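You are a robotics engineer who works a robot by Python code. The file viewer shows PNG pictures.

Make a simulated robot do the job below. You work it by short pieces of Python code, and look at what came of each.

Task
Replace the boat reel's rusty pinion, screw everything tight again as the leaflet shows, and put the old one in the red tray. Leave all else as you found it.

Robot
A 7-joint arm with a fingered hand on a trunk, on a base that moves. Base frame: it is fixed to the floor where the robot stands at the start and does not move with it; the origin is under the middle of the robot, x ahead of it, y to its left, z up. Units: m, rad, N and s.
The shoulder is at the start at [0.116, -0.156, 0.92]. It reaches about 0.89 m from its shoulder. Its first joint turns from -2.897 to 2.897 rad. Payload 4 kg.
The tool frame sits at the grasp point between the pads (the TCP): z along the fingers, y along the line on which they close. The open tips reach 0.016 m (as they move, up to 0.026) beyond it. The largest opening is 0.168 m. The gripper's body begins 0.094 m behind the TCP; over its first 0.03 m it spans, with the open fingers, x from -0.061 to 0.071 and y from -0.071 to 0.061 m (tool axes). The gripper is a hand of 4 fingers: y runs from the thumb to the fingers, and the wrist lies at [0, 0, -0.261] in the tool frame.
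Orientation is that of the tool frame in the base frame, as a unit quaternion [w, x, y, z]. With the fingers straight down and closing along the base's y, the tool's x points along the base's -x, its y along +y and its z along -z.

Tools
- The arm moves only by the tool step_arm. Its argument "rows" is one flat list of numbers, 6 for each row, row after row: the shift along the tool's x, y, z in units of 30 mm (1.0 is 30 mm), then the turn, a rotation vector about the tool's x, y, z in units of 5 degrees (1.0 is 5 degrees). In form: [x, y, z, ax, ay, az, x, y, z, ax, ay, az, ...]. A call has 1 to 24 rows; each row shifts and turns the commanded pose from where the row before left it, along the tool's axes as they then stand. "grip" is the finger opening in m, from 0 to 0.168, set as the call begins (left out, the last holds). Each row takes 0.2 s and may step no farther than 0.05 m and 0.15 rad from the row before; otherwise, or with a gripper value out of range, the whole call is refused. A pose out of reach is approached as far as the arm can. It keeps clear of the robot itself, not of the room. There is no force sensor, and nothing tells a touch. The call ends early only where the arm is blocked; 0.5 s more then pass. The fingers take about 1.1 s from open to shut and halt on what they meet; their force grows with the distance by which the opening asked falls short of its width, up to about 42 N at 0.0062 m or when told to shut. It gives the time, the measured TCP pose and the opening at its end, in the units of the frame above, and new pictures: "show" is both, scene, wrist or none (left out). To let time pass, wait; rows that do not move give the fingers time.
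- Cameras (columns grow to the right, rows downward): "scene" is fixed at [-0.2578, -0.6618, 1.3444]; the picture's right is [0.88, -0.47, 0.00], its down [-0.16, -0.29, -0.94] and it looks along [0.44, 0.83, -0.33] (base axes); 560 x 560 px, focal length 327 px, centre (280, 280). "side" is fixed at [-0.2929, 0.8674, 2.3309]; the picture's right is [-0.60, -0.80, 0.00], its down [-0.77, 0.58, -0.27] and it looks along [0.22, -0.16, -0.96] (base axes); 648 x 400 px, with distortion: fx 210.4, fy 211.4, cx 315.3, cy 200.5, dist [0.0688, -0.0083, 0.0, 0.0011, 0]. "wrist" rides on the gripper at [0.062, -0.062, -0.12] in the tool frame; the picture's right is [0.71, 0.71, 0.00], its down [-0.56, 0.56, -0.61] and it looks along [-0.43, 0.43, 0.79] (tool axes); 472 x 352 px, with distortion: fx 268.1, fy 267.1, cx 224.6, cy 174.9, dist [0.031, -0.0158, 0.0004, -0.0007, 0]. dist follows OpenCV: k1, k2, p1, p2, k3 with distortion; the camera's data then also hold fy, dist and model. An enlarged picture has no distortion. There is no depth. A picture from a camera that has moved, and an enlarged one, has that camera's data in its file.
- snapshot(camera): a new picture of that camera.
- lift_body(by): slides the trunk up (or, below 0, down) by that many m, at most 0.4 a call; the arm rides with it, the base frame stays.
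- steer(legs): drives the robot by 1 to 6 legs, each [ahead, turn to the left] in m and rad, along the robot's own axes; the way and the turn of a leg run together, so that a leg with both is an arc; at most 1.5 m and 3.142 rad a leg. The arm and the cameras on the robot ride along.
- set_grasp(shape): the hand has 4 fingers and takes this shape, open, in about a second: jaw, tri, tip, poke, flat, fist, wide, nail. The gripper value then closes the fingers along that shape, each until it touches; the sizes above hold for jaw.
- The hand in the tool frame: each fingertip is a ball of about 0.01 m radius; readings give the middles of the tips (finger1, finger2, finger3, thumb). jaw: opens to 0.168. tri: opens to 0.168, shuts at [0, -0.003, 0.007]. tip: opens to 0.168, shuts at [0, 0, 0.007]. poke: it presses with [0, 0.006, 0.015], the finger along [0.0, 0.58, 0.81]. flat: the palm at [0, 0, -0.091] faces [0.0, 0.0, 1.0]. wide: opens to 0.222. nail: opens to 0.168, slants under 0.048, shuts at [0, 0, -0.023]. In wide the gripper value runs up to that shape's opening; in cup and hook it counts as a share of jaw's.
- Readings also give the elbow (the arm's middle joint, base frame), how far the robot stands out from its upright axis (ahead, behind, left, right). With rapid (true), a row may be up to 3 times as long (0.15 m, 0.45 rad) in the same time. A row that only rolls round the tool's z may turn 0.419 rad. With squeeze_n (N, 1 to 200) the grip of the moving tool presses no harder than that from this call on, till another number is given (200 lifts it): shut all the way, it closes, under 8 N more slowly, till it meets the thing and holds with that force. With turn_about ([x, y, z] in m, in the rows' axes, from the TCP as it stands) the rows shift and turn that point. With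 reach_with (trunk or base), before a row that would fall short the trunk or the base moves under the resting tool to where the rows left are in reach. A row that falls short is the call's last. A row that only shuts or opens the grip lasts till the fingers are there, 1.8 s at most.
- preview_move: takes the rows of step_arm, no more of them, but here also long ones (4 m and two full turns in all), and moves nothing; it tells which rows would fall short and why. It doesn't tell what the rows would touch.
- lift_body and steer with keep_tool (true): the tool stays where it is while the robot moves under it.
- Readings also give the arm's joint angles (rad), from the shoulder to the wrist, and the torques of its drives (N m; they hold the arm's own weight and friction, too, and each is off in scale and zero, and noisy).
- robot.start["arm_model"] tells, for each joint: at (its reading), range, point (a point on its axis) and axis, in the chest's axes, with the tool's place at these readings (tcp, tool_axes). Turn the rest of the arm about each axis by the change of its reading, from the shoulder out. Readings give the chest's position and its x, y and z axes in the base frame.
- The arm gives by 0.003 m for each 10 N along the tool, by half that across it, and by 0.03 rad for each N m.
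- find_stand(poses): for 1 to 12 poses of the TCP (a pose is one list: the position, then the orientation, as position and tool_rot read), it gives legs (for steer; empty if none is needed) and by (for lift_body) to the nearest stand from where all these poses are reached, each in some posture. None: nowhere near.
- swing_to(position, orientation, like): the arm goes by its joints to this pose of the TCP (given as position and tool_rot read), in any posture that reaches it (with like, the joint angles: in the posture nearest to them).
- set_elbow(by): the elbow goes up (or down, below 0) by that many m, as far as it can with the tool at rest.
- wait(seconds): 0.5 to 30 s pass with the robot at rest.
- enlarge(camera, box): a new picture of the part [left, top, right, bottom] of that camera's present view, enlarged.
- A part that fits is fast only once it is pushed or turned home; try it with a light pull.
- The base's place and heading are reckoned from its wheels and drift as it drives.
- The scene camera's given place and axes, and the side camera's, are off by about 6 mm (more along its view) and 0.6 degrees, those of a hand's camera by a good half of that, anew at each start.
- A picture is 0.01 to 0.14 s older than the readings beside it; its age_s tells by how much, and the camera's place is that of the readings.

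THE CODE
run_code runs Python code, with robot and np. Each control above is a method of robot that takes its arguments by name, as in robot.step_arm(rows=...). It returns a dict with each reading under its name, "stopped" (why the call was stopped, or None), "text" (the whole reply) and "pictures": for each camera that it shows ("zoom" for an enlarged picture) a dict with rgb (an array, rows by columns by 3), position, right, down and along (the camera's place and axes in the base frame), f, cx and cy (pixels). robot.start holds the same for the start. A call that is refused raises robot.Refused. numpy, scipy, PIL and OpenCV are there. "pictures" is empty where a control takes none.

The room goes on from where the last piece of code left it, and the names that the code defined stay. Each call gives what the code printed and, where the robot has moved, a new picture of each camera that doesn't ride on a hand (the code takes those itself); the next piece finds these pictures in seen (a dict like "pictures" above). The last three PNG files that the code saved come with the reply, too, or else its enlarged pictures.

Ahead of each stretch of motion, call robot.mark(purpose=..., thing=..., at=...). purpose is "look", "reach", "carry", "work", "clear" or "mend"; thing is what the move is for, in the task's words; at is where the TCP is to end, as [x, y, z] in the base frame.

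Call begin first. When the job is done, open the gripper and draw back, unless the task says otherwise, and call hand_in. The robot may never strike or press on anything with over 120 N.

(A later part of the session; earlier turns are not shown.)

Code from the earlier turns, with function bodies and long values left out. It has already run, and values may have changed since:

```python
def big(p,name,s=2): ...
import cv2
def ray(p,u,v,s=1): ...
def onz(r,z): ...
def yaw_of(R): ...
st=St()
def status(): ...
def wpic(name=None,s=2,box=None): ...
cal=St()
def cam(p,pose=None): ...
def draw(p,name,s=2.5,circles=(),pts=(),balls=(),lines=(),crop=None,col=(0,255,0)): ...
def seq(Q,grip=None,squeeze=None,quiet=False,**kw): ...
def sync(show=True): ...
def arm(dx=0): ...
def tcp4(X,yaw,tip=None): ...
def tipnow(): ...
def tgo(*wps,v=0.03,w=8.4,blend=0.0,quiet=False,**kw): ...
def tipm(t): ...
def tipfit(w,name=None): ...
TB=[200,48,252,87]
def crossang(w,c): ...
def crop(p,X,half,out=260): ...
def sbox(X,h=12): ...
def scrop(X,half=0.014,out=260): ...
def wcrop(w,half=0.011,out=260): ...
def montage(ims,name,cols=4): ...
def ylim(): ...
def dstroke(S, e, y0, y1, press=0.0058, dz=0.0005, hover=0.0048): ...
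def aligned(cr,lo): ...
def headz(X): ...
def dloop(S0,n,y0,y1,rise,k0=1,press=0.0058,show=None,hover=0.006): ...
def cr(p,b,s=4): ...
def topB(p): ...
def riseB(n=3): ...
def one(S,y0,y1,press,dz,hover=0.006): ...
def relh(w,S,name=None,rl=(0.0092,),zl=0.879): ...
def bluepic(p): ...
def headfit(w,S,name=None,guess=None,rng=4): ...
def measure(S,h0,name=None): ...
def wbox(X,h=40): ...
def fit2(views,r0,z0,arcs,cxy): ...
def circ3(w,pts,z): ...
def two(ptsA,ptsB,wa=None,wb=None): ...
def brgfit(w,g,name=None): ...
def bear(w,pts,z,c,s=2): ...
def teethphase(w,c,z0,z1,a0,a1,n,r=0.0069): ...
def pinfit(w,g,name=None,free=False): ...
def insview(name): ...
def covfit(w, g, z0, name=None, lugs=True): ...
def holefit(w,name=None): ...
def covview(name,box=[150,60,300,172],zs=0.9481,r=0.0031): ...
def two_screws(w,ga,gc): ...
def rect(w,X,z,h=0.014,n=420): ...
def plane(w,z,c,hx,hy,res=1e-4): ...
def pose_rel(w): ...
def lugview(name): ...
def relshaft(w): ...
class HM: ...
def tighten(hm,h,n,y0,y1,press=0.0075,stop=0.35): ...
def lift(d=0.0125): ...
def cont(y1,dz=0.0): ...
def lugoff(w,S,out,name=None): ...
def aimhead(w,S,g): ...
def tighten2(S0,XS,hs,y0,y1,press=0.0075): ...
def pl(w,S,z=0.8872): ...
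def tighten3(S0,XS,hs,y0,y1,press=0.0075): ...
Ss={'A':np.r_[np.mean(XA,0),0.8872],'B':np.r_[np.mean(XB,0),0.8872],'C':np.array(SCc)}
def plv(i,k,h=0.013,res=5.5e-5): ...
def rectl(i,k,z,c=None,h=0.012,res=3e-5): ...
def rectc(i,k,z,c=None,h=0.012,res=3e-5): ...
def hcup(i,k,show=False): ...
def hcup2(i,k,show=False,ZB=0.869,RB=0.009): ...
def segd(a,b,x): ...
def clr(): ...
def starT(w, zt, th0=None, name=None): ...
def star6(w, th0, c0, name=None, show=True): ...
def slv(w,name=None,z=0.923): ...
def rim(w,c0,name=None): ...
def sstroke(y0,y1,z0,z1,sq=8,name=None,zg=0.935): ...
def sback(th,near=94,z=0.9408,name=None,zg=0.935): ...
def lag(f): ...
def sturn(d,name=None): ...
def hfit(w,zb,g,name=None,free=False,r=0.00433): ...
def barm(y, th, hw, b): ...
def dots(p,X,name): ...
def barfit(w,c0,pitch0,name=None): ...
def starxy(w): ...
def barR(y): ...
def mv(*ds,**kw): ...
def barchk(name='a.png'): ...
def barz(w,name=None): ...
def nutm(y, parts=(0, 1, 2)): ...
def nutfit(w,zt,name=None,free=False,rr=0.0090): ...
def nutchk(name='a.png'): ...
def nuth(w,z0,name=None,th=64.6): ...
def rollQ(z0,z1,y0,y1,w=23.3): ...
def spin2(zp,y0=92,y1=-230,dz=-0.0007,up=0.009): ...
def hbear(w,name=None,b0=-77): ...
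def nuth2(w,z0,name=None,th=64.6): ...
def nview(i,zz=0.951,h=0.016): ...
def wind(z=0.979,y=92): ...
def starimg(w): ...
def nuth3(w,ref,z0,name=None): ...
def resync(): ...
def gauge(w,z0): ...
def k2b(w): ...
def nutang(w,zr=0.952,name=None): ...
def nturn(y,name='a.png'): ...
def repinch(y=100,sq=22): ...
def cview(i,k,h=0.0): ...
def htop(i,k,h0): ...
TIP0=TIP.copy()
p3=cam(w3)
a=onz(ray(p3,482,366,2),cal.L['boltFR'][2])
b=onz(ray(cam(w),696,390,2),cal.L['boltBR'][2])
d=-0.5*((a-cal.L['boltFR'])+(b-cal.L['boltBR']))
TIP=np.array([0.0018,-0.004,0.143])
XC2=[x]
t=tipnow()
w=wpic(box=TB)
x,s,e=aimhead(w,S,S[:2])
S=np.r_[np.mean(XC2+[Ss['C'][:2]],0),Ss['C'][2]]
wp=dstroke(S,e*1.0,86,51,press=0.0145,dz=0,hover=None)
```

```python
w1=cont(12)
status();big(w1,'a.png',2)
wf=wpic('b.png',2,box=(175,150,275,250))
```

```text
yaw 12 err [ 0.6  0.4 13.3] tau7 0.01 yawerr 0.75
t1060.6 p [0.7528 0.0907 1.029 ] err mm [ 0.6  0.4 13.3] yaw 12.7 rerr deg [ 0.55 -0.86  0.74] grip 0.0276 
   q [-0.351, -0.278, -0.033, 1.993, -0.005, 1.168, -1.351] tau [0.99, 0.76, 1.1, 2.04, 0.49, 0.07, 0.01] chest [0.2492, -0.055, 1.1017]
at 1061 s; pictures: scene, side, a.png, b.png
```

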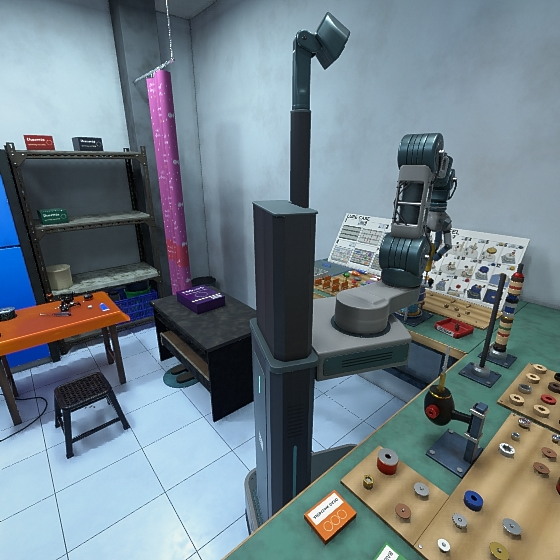

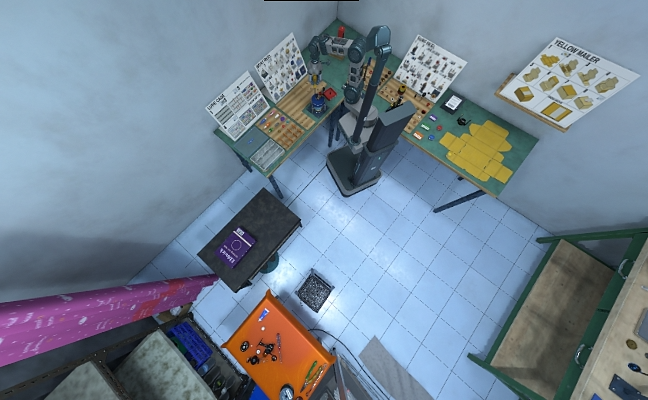

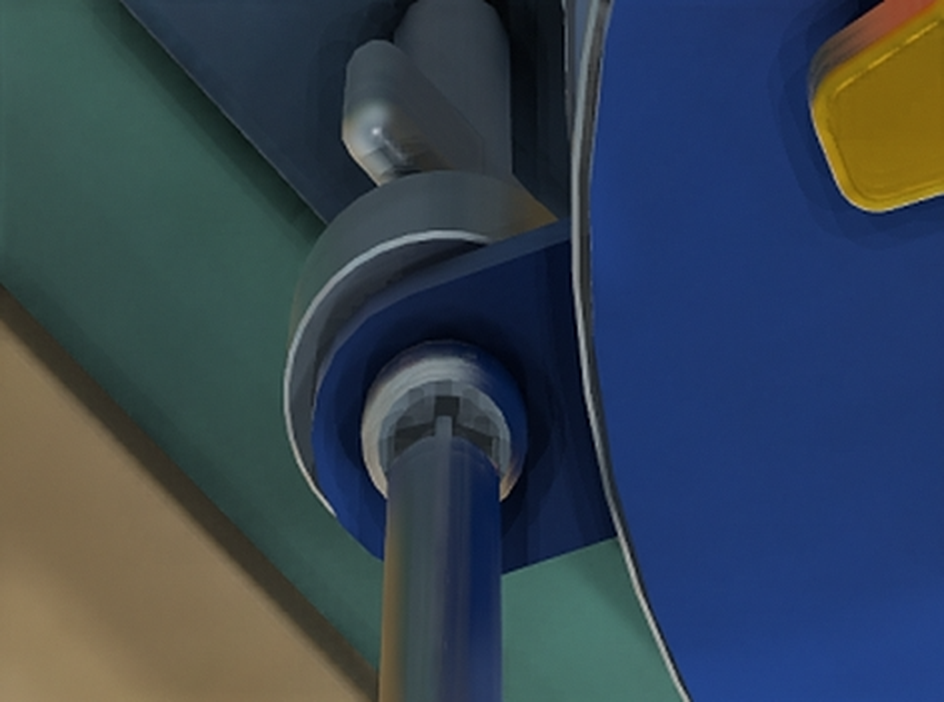

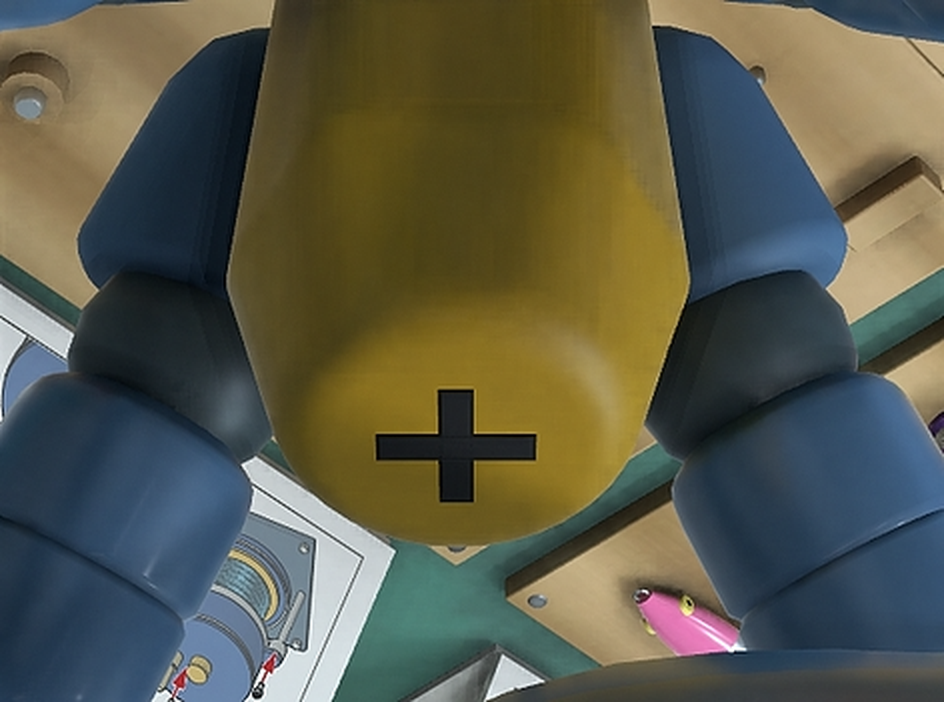

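```python
w2=cont(-18)
status();big(w2,'a.png',2)
wf=wpic('b.png',2,box=(175,150,275,250))
montage([cview(i,'C') for i in (426,wp['id'],w1['id'],w2['id'])],'c.png',4)
```

```text
yaw -18 err [ 0.9  0.6 13.3] tau7 -0.02 yawerr 0.51
t1061.4 p [0.7531 0.0909 1.029 ] err mm [ 0.9  0.6 13.3] yaw -17.5 rerr deg [ 0.12 -0.72  0.51] grip 0.0278 
   q [-0.449, -0.133, -0.042, 1.998, 0.002, 1.173, -0.878] tau [1.0, -0.1, 1.39, 2.03, 0.29, 0.34, -0.02] chest [0.2491, -0.0547, 1.1002]
at 1061 s; pictures: scene, side, a.png, b.png, c.png
```

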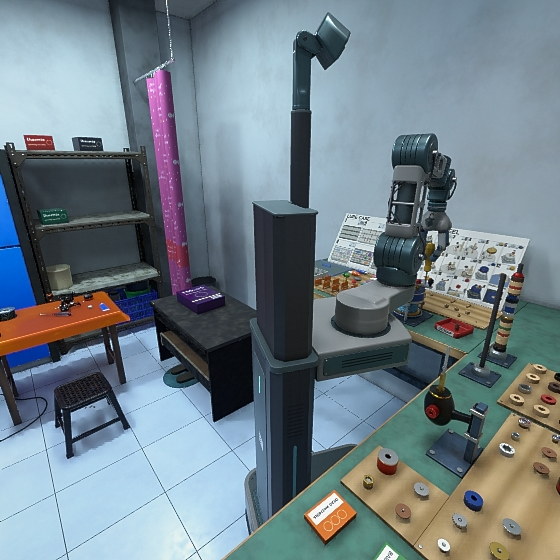

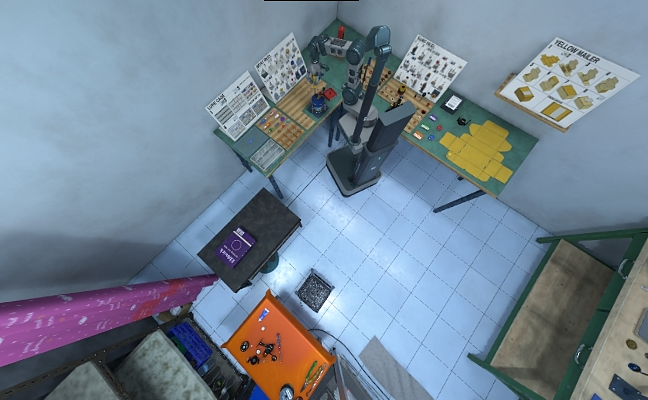

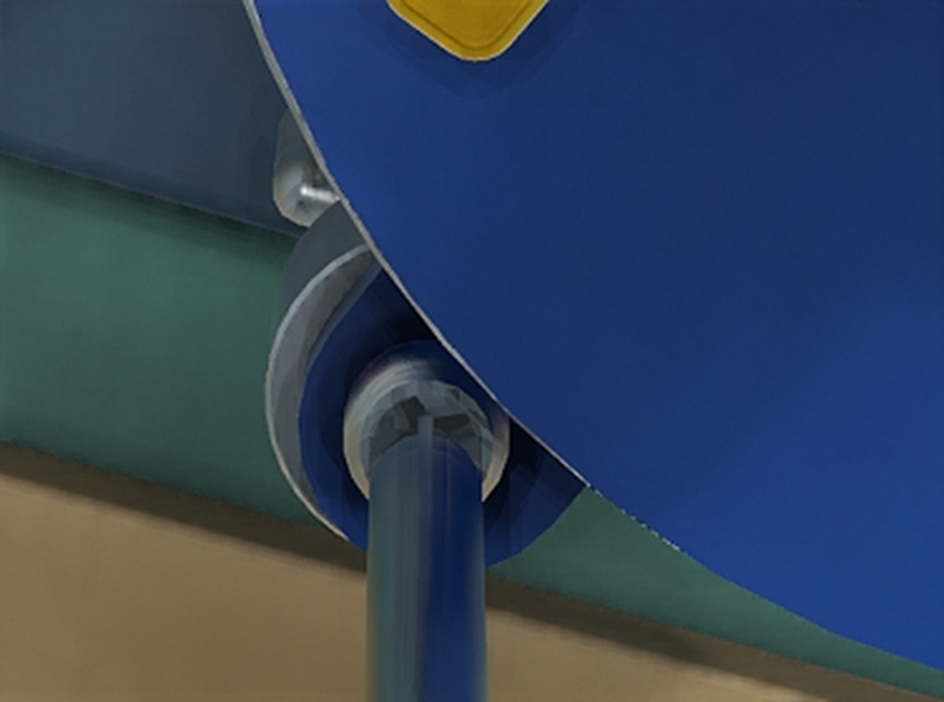

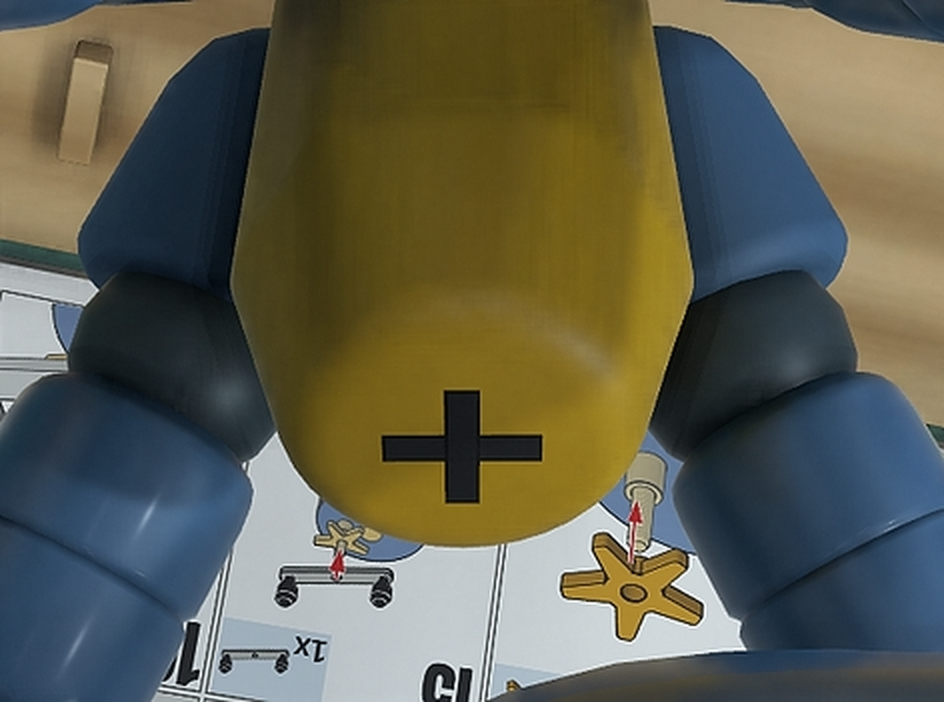

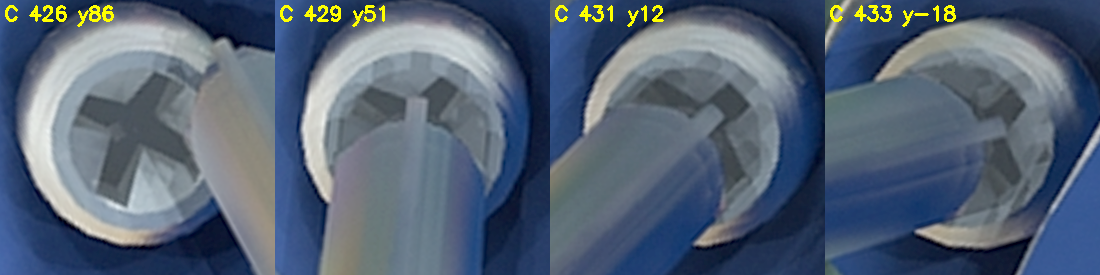

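```python
c=np.r_[st.p,st.yaw]
seq([c+[0,0,0.007,0],c+[0,0,0.015,0],c+[0,0,0.0215,8]]+[c+[0,0,0.0225,a] for a in (28,50,72,90,98)],quiet=True)
sync();status()
w=wpic(box=TB);tp,s_=tipfit(w,'a.png');print(tp,s_)
x,s,e=aimhead(w,S,S[:2]);print(x,s,e*1e3)
def cbig(i,k,res=1.6e-5):
    w=st.W[i];S_=Ss[k].copy();x,s,e=aimhead(w,S_,S_[:2]);im=plane(w,S_[2]-0.0003,x,0.005,0.005,res).astype(float);im=np.clip((im/255)**0.7*280,0,255).astype(np.uint8).copy()
    cv2.putText(im,'%s %d y%d'%(k,i,round(yaw_of(w['cR']))),(4,20),0,0.65,(255,255,0),2);return im
montage([cbig(427,'C'),cbig(w['id'],'C')],'b.png',2)
```

```text
aim - record mm [-0.  -0.2 -0. ]
t1063.5 p [0.751  0.0915 1.0385] err mm [-1.2  1.5  0.4] yaw 80.5 rerr deg [-0.18 -0.15  0.51] grip 0.0275 
   q [-0.194, -0.525, -0.003, 1.923, 0.016, 1.222, -2.463] tau [0.21, 0.35, -9.39, -7.24, 0.11, -0.04, 0.06] chest [0.2517, -0.0556, 1.1]
[ 0.0028 -0.0053  0.143 ] 1.0933140477269583
[0.752  0.0916] 1.663587473501414 [-2.5313  3.4841 -7.7757]
at 1063 s; pictures: scene, side, a.png, b.png
```

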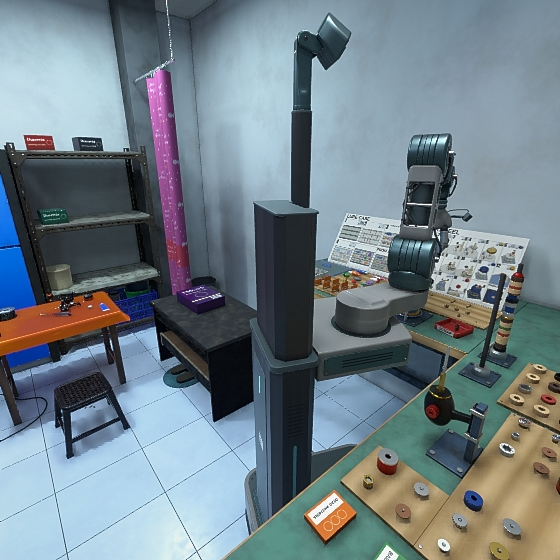

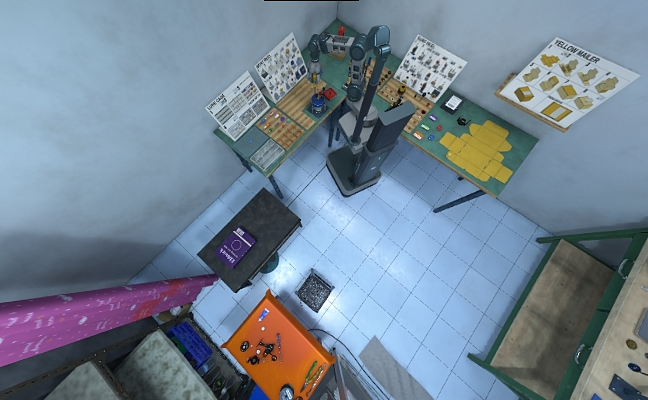

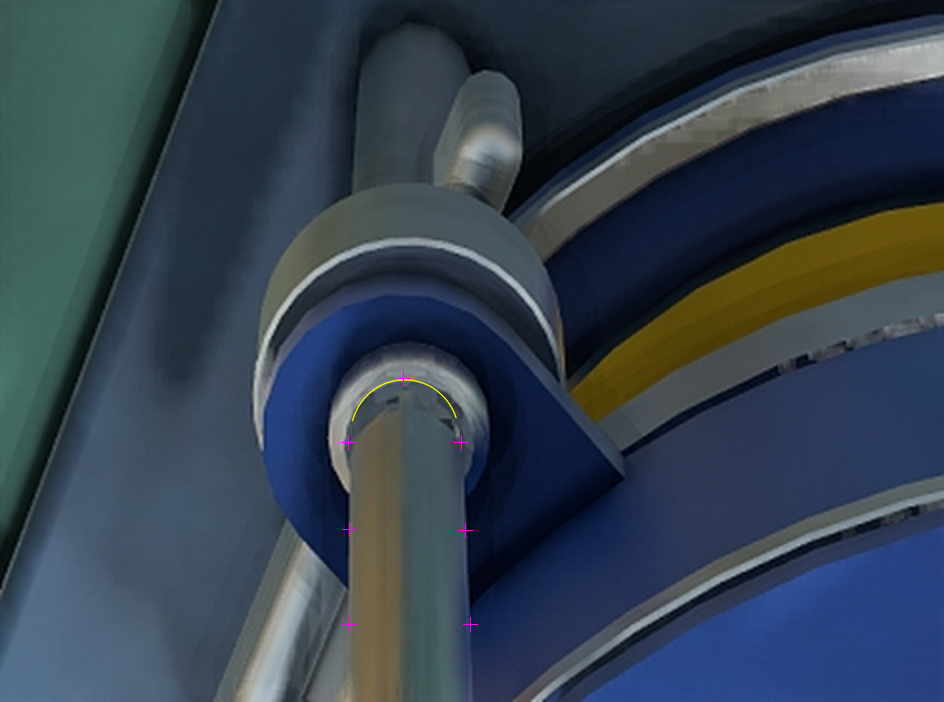

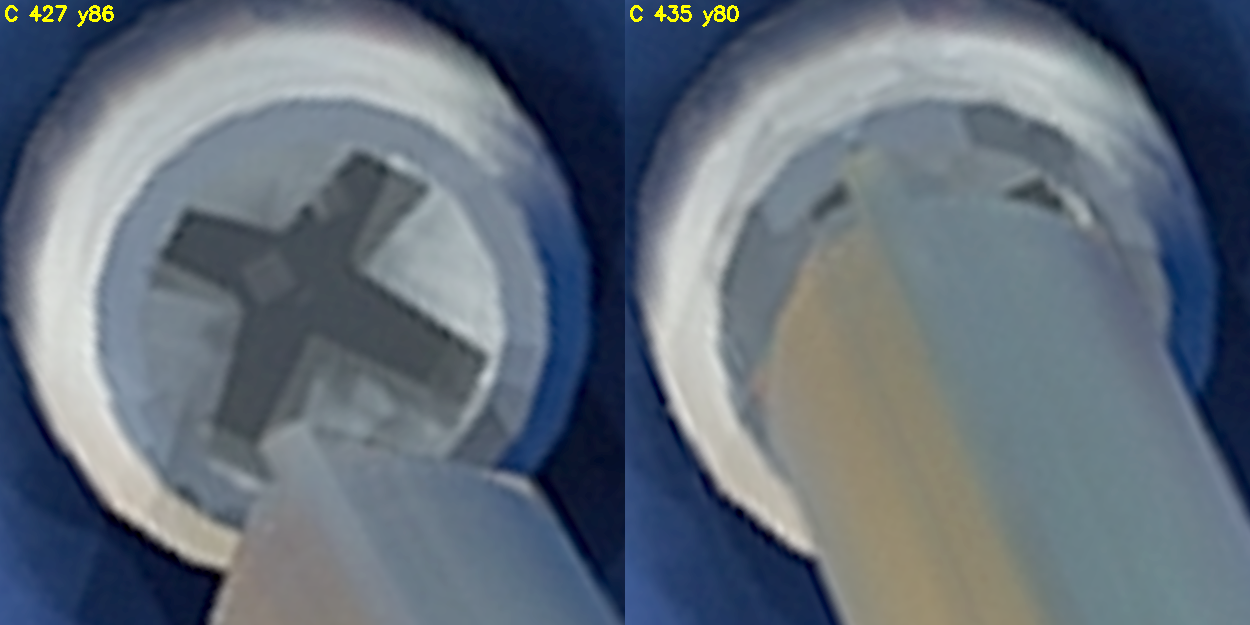

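```python
XC2.append(x)
t=tipnow();tgo((t[0]+e[0]*1.0-0.0003,t[1]+e[1]*0.85,t[2]-0.001,80),v=0.004)
sync()
w=wpic(box=TB);x,s,e=aimhead(w,S,S[:2]);print(x,s,e*1e3)
big(w,'a.png',2)
montage([cbig(427,'C'),cbig(w['id'],'C')],'b.png',2)
```

```text
t1064.2 p [0.749  0.0932 1.0382] err mm [-0.4  0.2  1.1] yaw 80.0 rerr deg [-0.26 -0.22  0.02] grip 0.0275 
   q [-0.199, -0.529, -0.01, 1.932, 0.016, 1.218, -2.447] tau [0.65, 0.02, -8.84, -7.35, 0.03, 0.0, 0.03] chest [0.2517, -0.0557, 1.1]
aim - record mm [-0.2 -0.   0. ]
[0.7526 0.0905] 1.670194676620948 [ 0.6569  0.7553 -7.7701]
at 1064 s; pictures: scene, side, a.png, b.png
```

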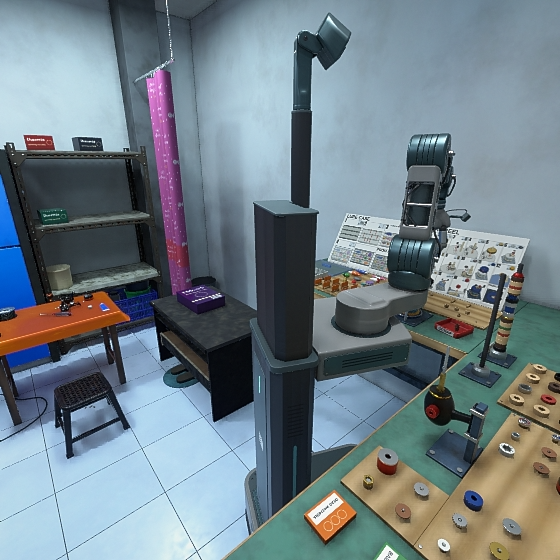

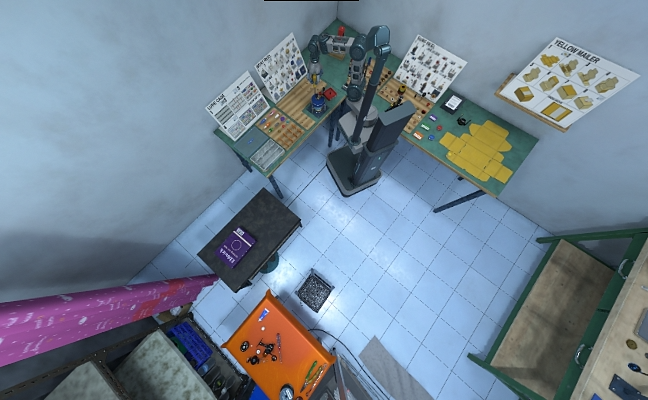

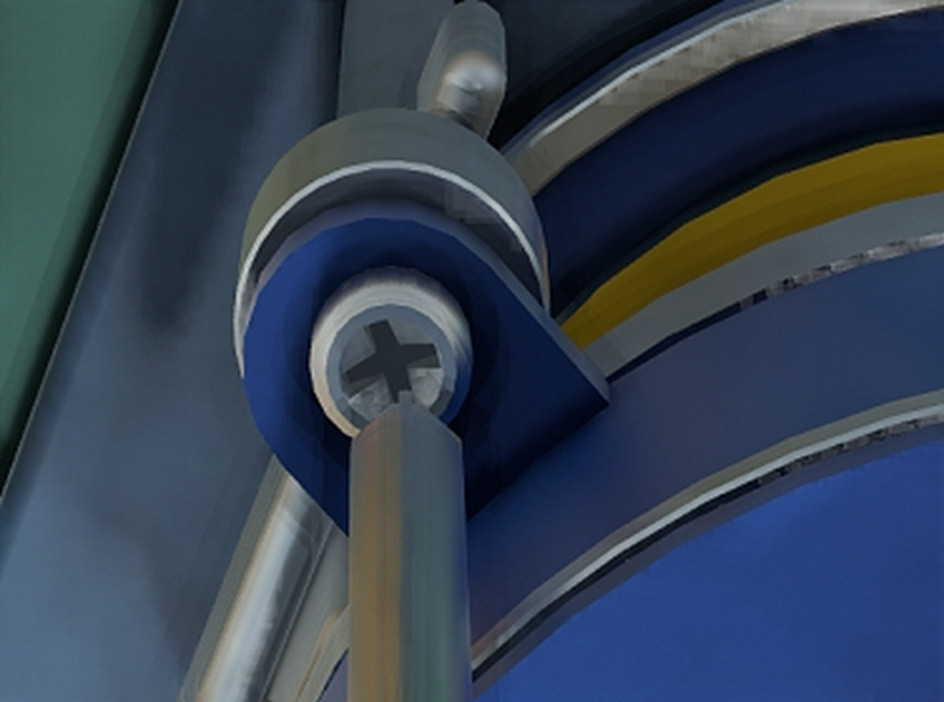

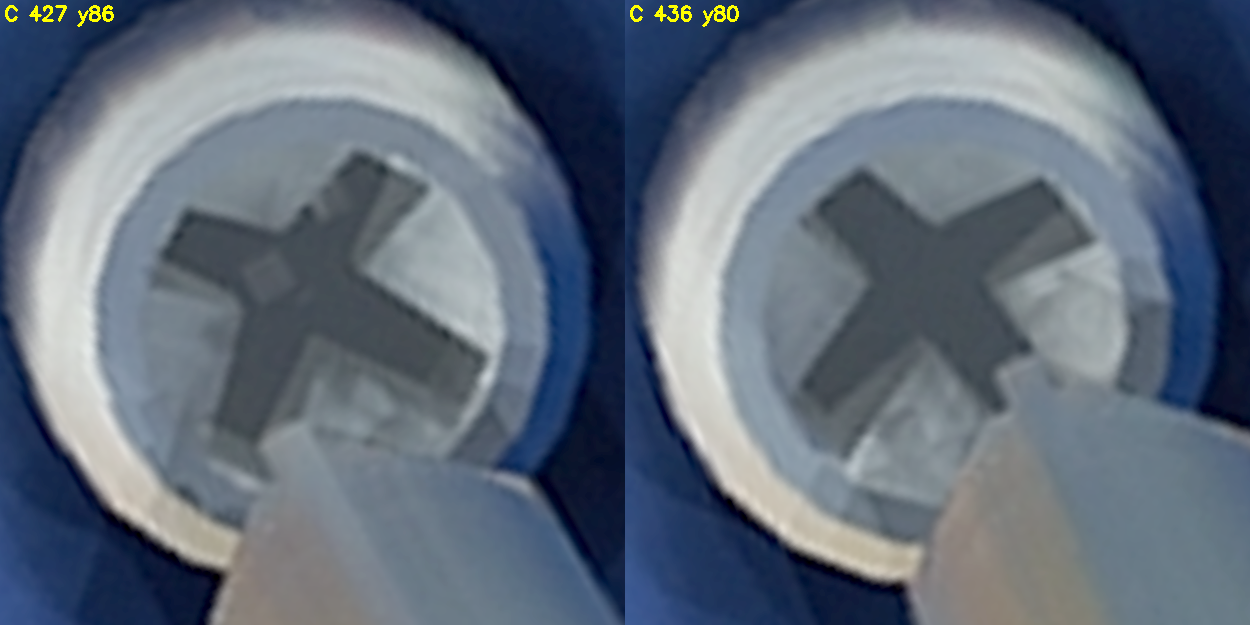

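```python
from scipy.ndimage import gaussian_filter,map_coordinates
def cang(i,k,h=0.0,show=False):
    w=st.W[i];S_=Ss[k]+[0,0,h*1e-3];x,s,e=aimhead(w,S_,S_[:2]);res=2e-5
    im=plane(w,S_[2]-0.0003,x,0.005,0.005,res).astype(float);g=gaussian_filter(np.log(im.mean(2)+15),2.0);gy,gx=np.gradient(g);c=(np.array(g.shape)-1)/2
    def outline(a,cx,cy):
        P=[];N=[]
        for q in range(4):
            t=np.radians(a+90*q);u=np.array([np.sin(t),-np.cos(t)]);v=np.array([np.cos(t),np.sin(t)])
            for sg in (-1,1):
                for r in np.linspace(1.0,2.6,12): P.append(u*r+v*sg*0.655);N.append(v*sg)
            for b in np.linspace(-0.5,0.5,7): P.append(u*2.7+v*b);N.append(u)
        return np.array(P)*1e-3/res+[c[1]+cx,c[0]+cy],np.array(N)
    def sc(a,cx,cy):
        P,N=outline(a,cx,cy);d=map_coordinates(gx,P.T[::-1],order=1)*N[:,0]+map_coordinates(gy,P.T[::-1],order=1)*N[:,1]
        return np.sum(np.tanh(np.clip(d,0,None)/0.02))/len(d)
    best=max((sc(a,cx,cy),a,cx,cy) for a in range(0,90,3) for cx in range(-12,16,4) for cy in range(-12,16,4))
    from scipy.optimize import minimize
    r=minimize(lambda y:-sc(*y),best[1:],method='Nelder-Mead',options=dict(initial_simplex=np.array(best[1:])+np.r_[np.zeros((1,3)),np.eye(3)*2]))
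    im=np.clip((im/255)**0.7*280,0,255).astype(np.uint8).copy()
    for P in outline(*r.x)[0]: cv2.circle(im,(int(round(P[0])),int(round(P[1]))),1,(255,0,255),-1)
    cv2.putText(im,'%s %d y%d a%.1f s%.2f'%(k,i,round(yaw_of(w['cR'])),r.x[0]%90,-r.fun),(4,20),0,0.7,(255,255,0),2)
    return r.x[0]%90,-r.fun,im
R_=[cang(i,'C') for i in (426,427,429,431,433,436)]
montage([a[2] for a in R_],'a.png',3)
# list earlier pictures with the driver near the screws
for w_ in st.W:
    if w_['box']==TB and w_['stand']in(7,8,9,5):
        t_=w_['cp']+w_['cR']@TIP0
        for k in 'ABC':
            if np.linalg.norm(t_[:2]-Ss[k][:2])<0.012 and t_[2]<0.93: print(k,w_['id'],'y%d'%round(yaw_of(w_['cR'])),'z%.1f'%((t_[2]-0.8872)*1e3),end=' | ')
```

```text
C 244 y85 z15.6 | C 245 y85 z15.6 | C 246 y90 z8.8 | C 247 y132 z-4.6 | C 248 y90 z8.9 | C 249 y90 z8.9 | C 250 y90 z8.9 | C 251 y90 z8.9 | C 252 y132 z-4.8 | C 253 y85 z7.7 | C 254 y132 z-5.4 | C 255 y85 z7.0 | C 256 y132 z-6.1 | C 257 y85 z6.5 | C 258 y132 z-7.2 | C 259 y-5 z5.7 | C 260 y-65 z-7.7 | C 261 y-125 z-7.7 | C 262 y175 z-7.7 | C 263 y132 z-10.7 | C 264 y132 z4.8 | B 265 y-130 z11.6 | B 266 y98 z8.4 | B 267 y146 z-5.1 | B 268 y146 z7.4 | B 269 y98 z8.0 | B 270 y146 z-5.6 | B 271 y146 z6.9 | B 272 y-130 z6.9 | B 273 y98 z7.4 | B 274 y146 z-6.3 | B 275 y146 z6.2 | B 276 y98 z6.6 | B 277 y146 z-7.0 | B 278 y146 z5.5 | B 279 y98 z6.1 | B 280 y146 z-10.8 | B 281 y146 z5.0 | B 282 y-130 z5.0 | B 283 y-130 z5.0 | B 285 y150 z-11.0 | B 286 y150 z5.0 | B 287 y-128 z5.3 | B 288 y150 z-12.0 | B 289 y150 z5.0 | A 290 y-7 z10.9 | A 291 y95 z10.9 | A 292 y140 z-5.1 | A 293 y140 z7.4 | A 294 y95 z8.0 | A 295 y140 z-5.6 | A 296 y140 z6.9 | A 297 y-7 z7.5 | A 298 y95 z7.5 | A 299 y140 z-7.0 | A 300 y140 z6.0 | A 301 y95 z6.4 | A 302 y140 z-7.6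 | A 303 y140 z5.3 | A 304 y95 z6.0 | A 305 y140 z-10.8 | A 306 y140 z5.0 | A 307 y-7 z5.4 | A 308 y-90 z-12.2 | A 309 y-90 z4.8 | A 310 y-180 z-12.7 | A 311 y-180 z5.3 |
at 1064 s; pictures: a.png
```

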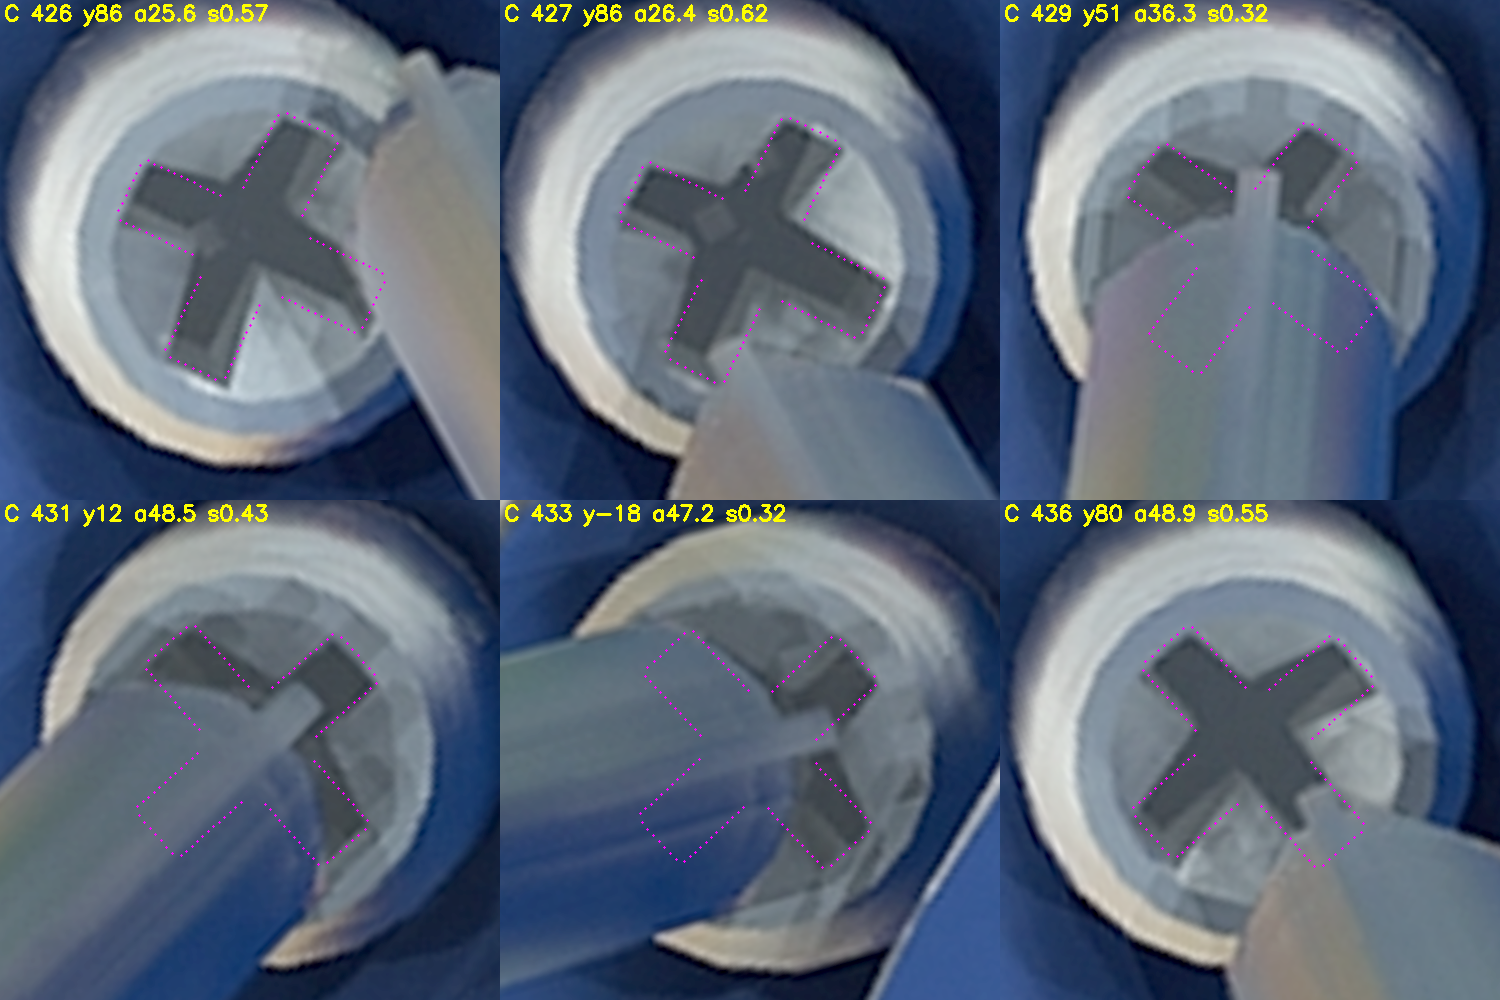

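```python
L_=[(244,'C',3.5),(246,'C',3.5),(251,'C',3),(265,'B',3.5),(266,'B',3),(289,'B',0),(290,'A',3.5),(291,'A',3.5),(311,'A',0)]
R_=[cang(*a) for a in L_]
montage([a[2] for a in R_],'a.png',3)
```

```text
at 1064 s; pictures: a.png
```

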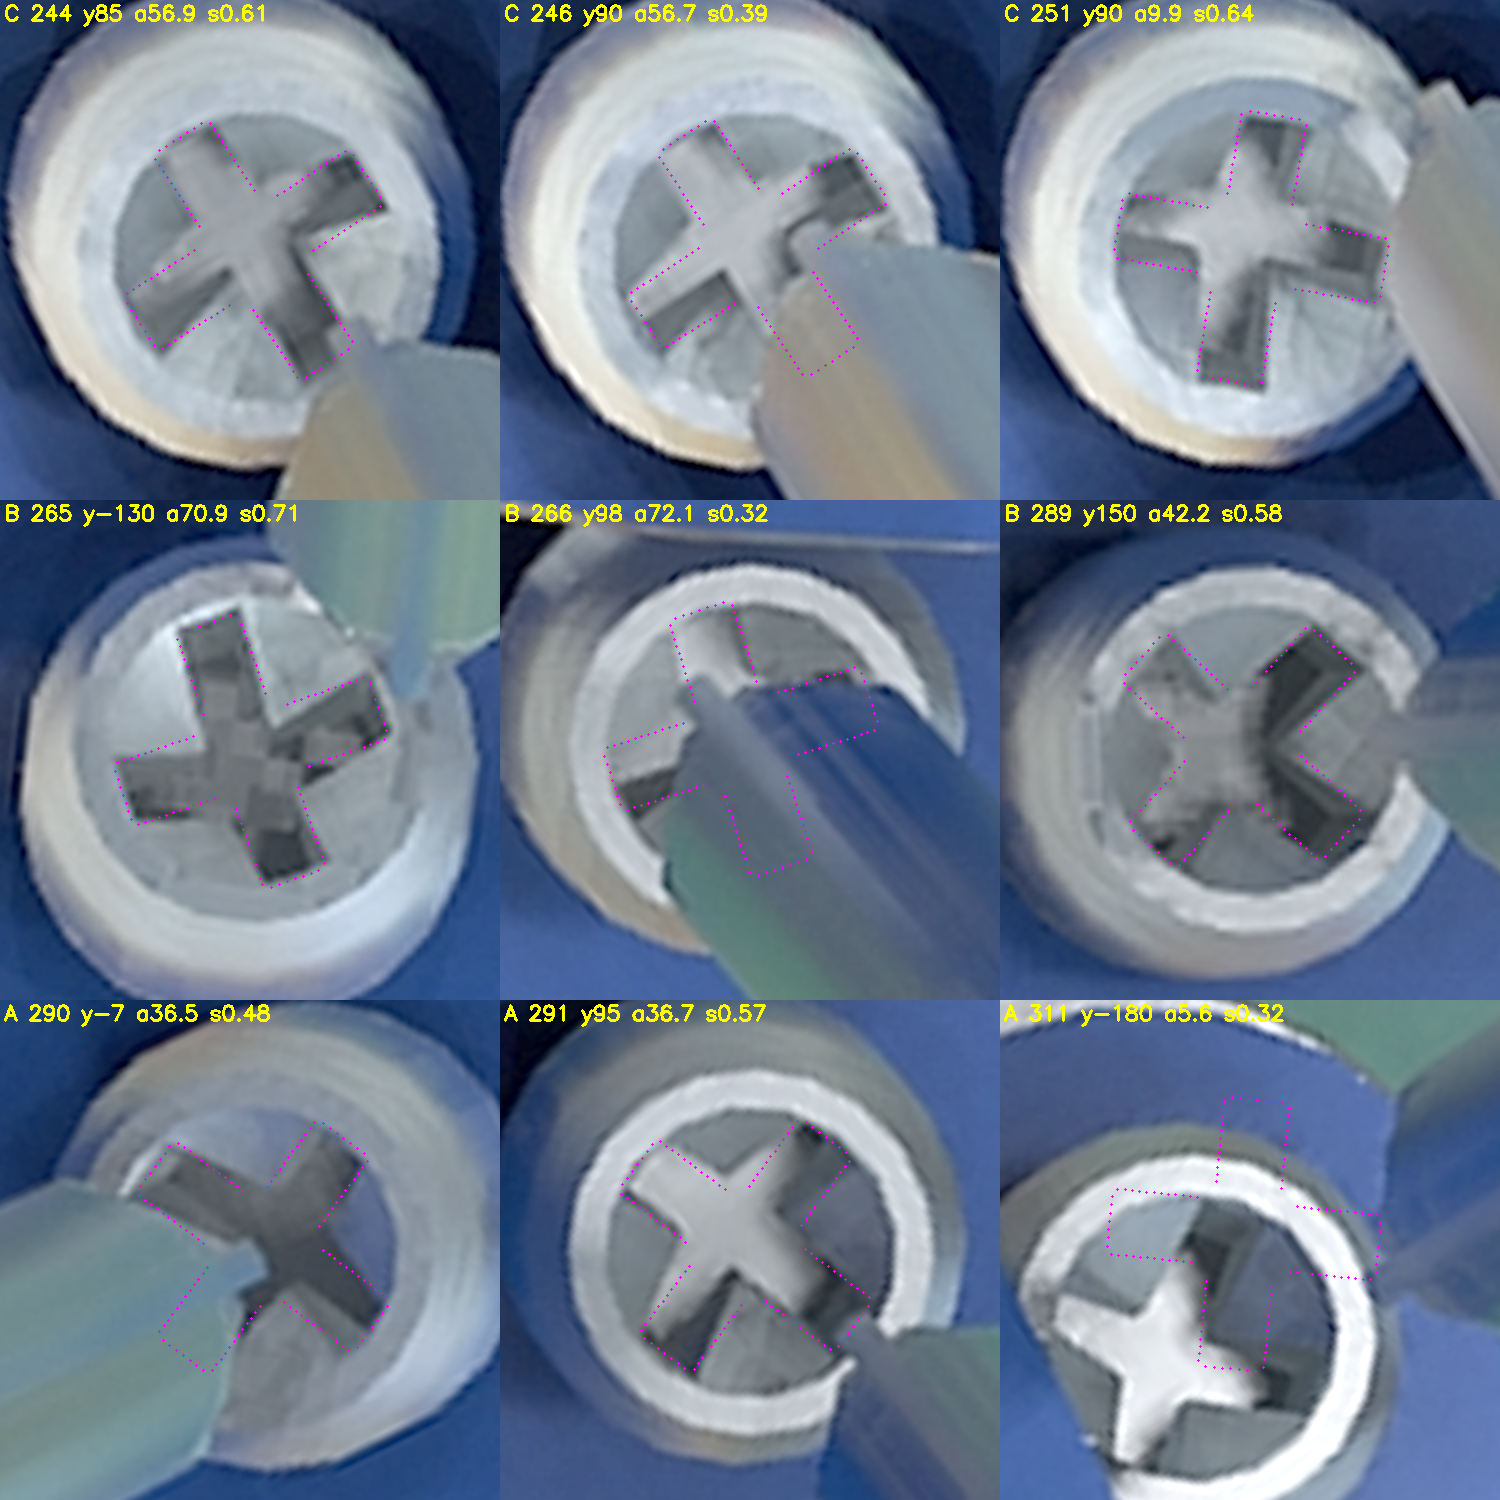

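```python
L_=[(253,'C',2),(255,'C',1.2),(257,'C',0.5),(259,'C',0),(264,'C',0),(282,'B',0),(286,'B',0),(287,'B',0),(307,'A',0),(309,'A',0),(306,'A',0),(436,'C',0)]
R_=[cang(*a) for a in L_]
montage([cv2.resize(a[2],(390,390)) for a in R_],'a.png',4)
```

```text
at 1064 s; pictures: a.png
```

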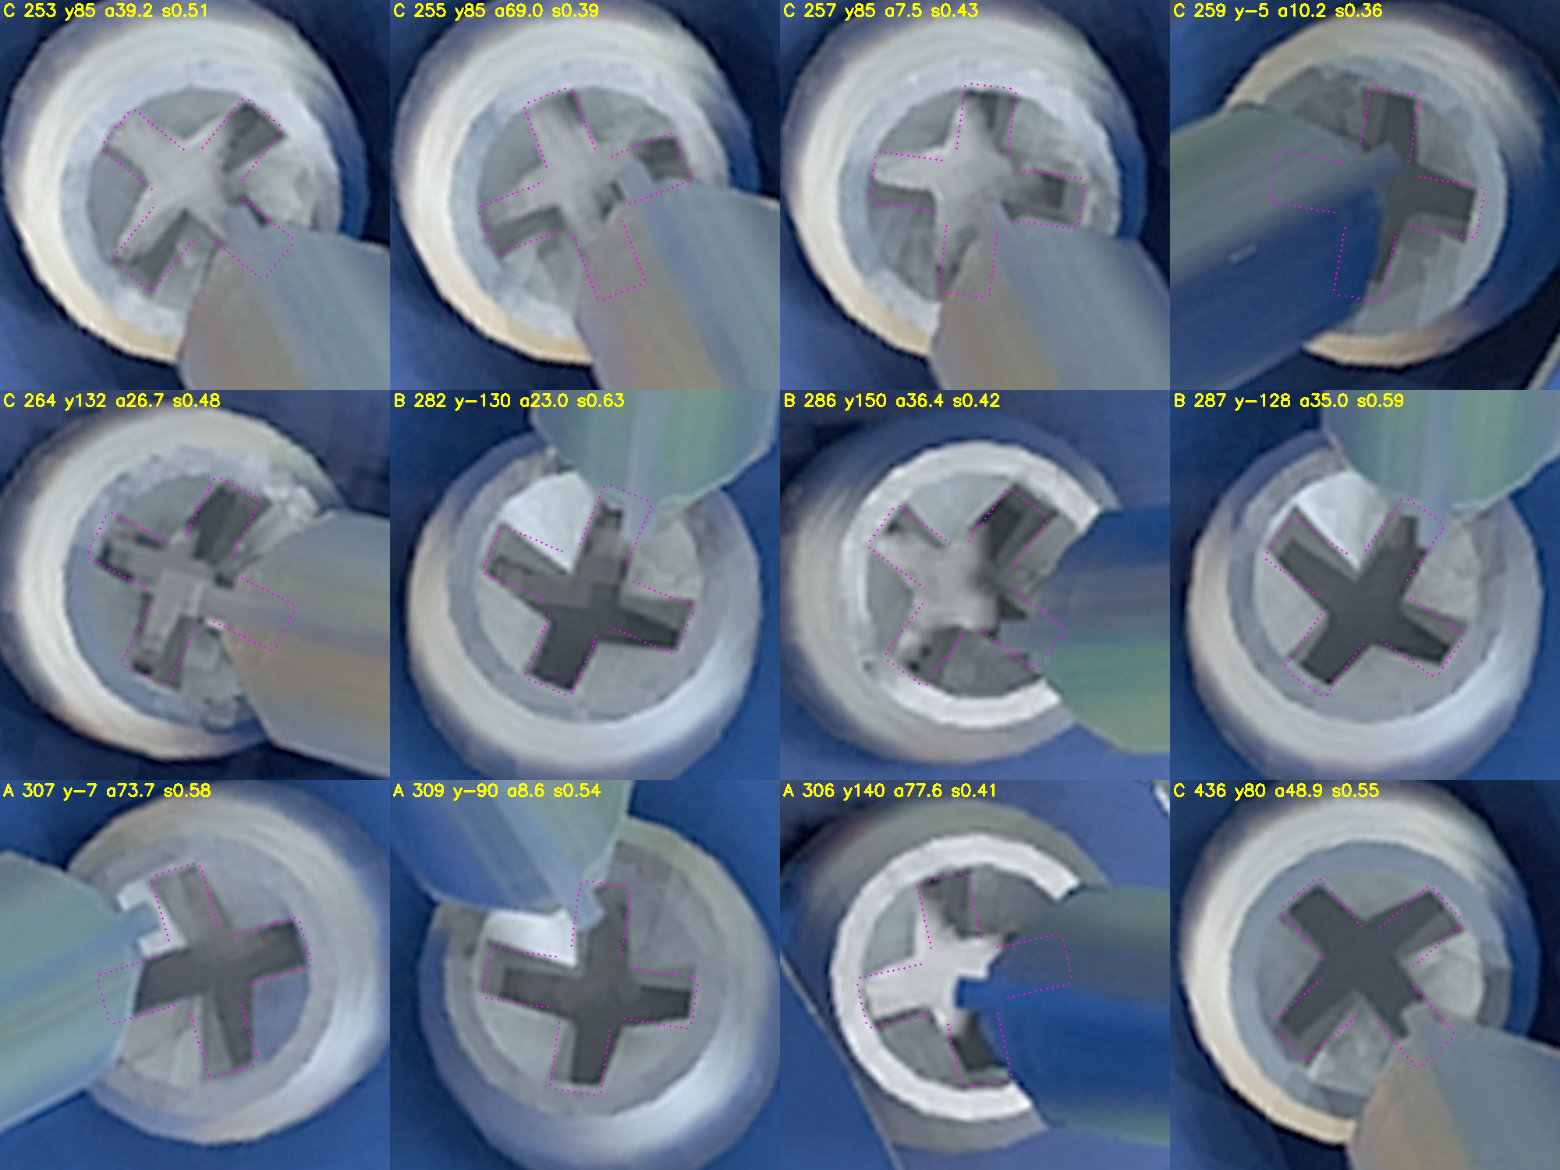

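```python
XC2.append(x);S=np.r_[np.mean(XC2+[Ss['C'][:2]],0),Ss['C'][2]];print(S)
def dstroke2(S,e,y0,y1,press,rate=14):
    # seat the bit, press, turn about the bit's own axis
    t=tipnow();xy=t[:2]+0.85*e[:2];sy=st.yaw
    n=max(1,int(np.ceil(abs(y0-sy)/8.4)));zt=min(t[2],S[2]+0.004)
    Q=[tcp4([*(t[:2]+(xy-t[:2])*(i+1)/n),t[2]+(zt-t[2])*(i+1)/n],sy+(y0-sy)*(i+1)/n) for i in range(n)]
    Q+=[tcp4([*xy,z],y0) for z in (S[2]+0.001,S[2]-0.002)]
    c=tcp4([*S[:2],S[2]-press],y0,TIP*[0.6,0.6,1])
    Q+=[np.r_[0.5*(Q[-1][:3]+c[:3]),y0],c]
    m=int(np.ceil(abs(y1-y0)/8.3))
    Q+=[tcp4([*S[:2],S[2]-press],y0+(y1-y0)*(i+1)/m,TIP*[0.6,0.6,1]) for i in range(m)]
    seq(Q,quiet=True);err=np.array(st.r['position'])-st.p;tau=st.r['joint torques'];wp=wpic(box=TB)
    print('  stroke %.0f..%.0f err'%(y0,y1),np.round(err*1e3,1),'tau',tau[2:4],tau[6],'grip',st.r['grip_width']);return wp
wp=dstroke2(S,e,99,45,0.0185)
status();big(wp,'a.png',2)
wf=wpic('b.png',2,box=(175,150,275,250))
montage([cang(wp['id'],'C')[2]],'c.png',1)
```

```text
[0.7524 0.0904 0.8872]
  stroke 99..45 err [-1.6  1.7 17.3] tau [3.82, 4.54] 0.02 grip 0.0285
t1067.3 p [0.7496 0.0948 1.029 ] err mm [-1.6  1.7 17.3] yaw 45.6 rerr deg [ 0.31 -0.74  0.65] grip 0.0285 
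   q [-0.288, -0.386, -0.019, 1.979, -0.002, 1.169, -1.885] tau [0.6, 0.78, 3.82, 4.54, 0.2, -0.26, 0.02] chest [0.2487, -0.0558, 1.1012]
at 1067 s; pictures: scene, side, a.png, b.png, c.png
```

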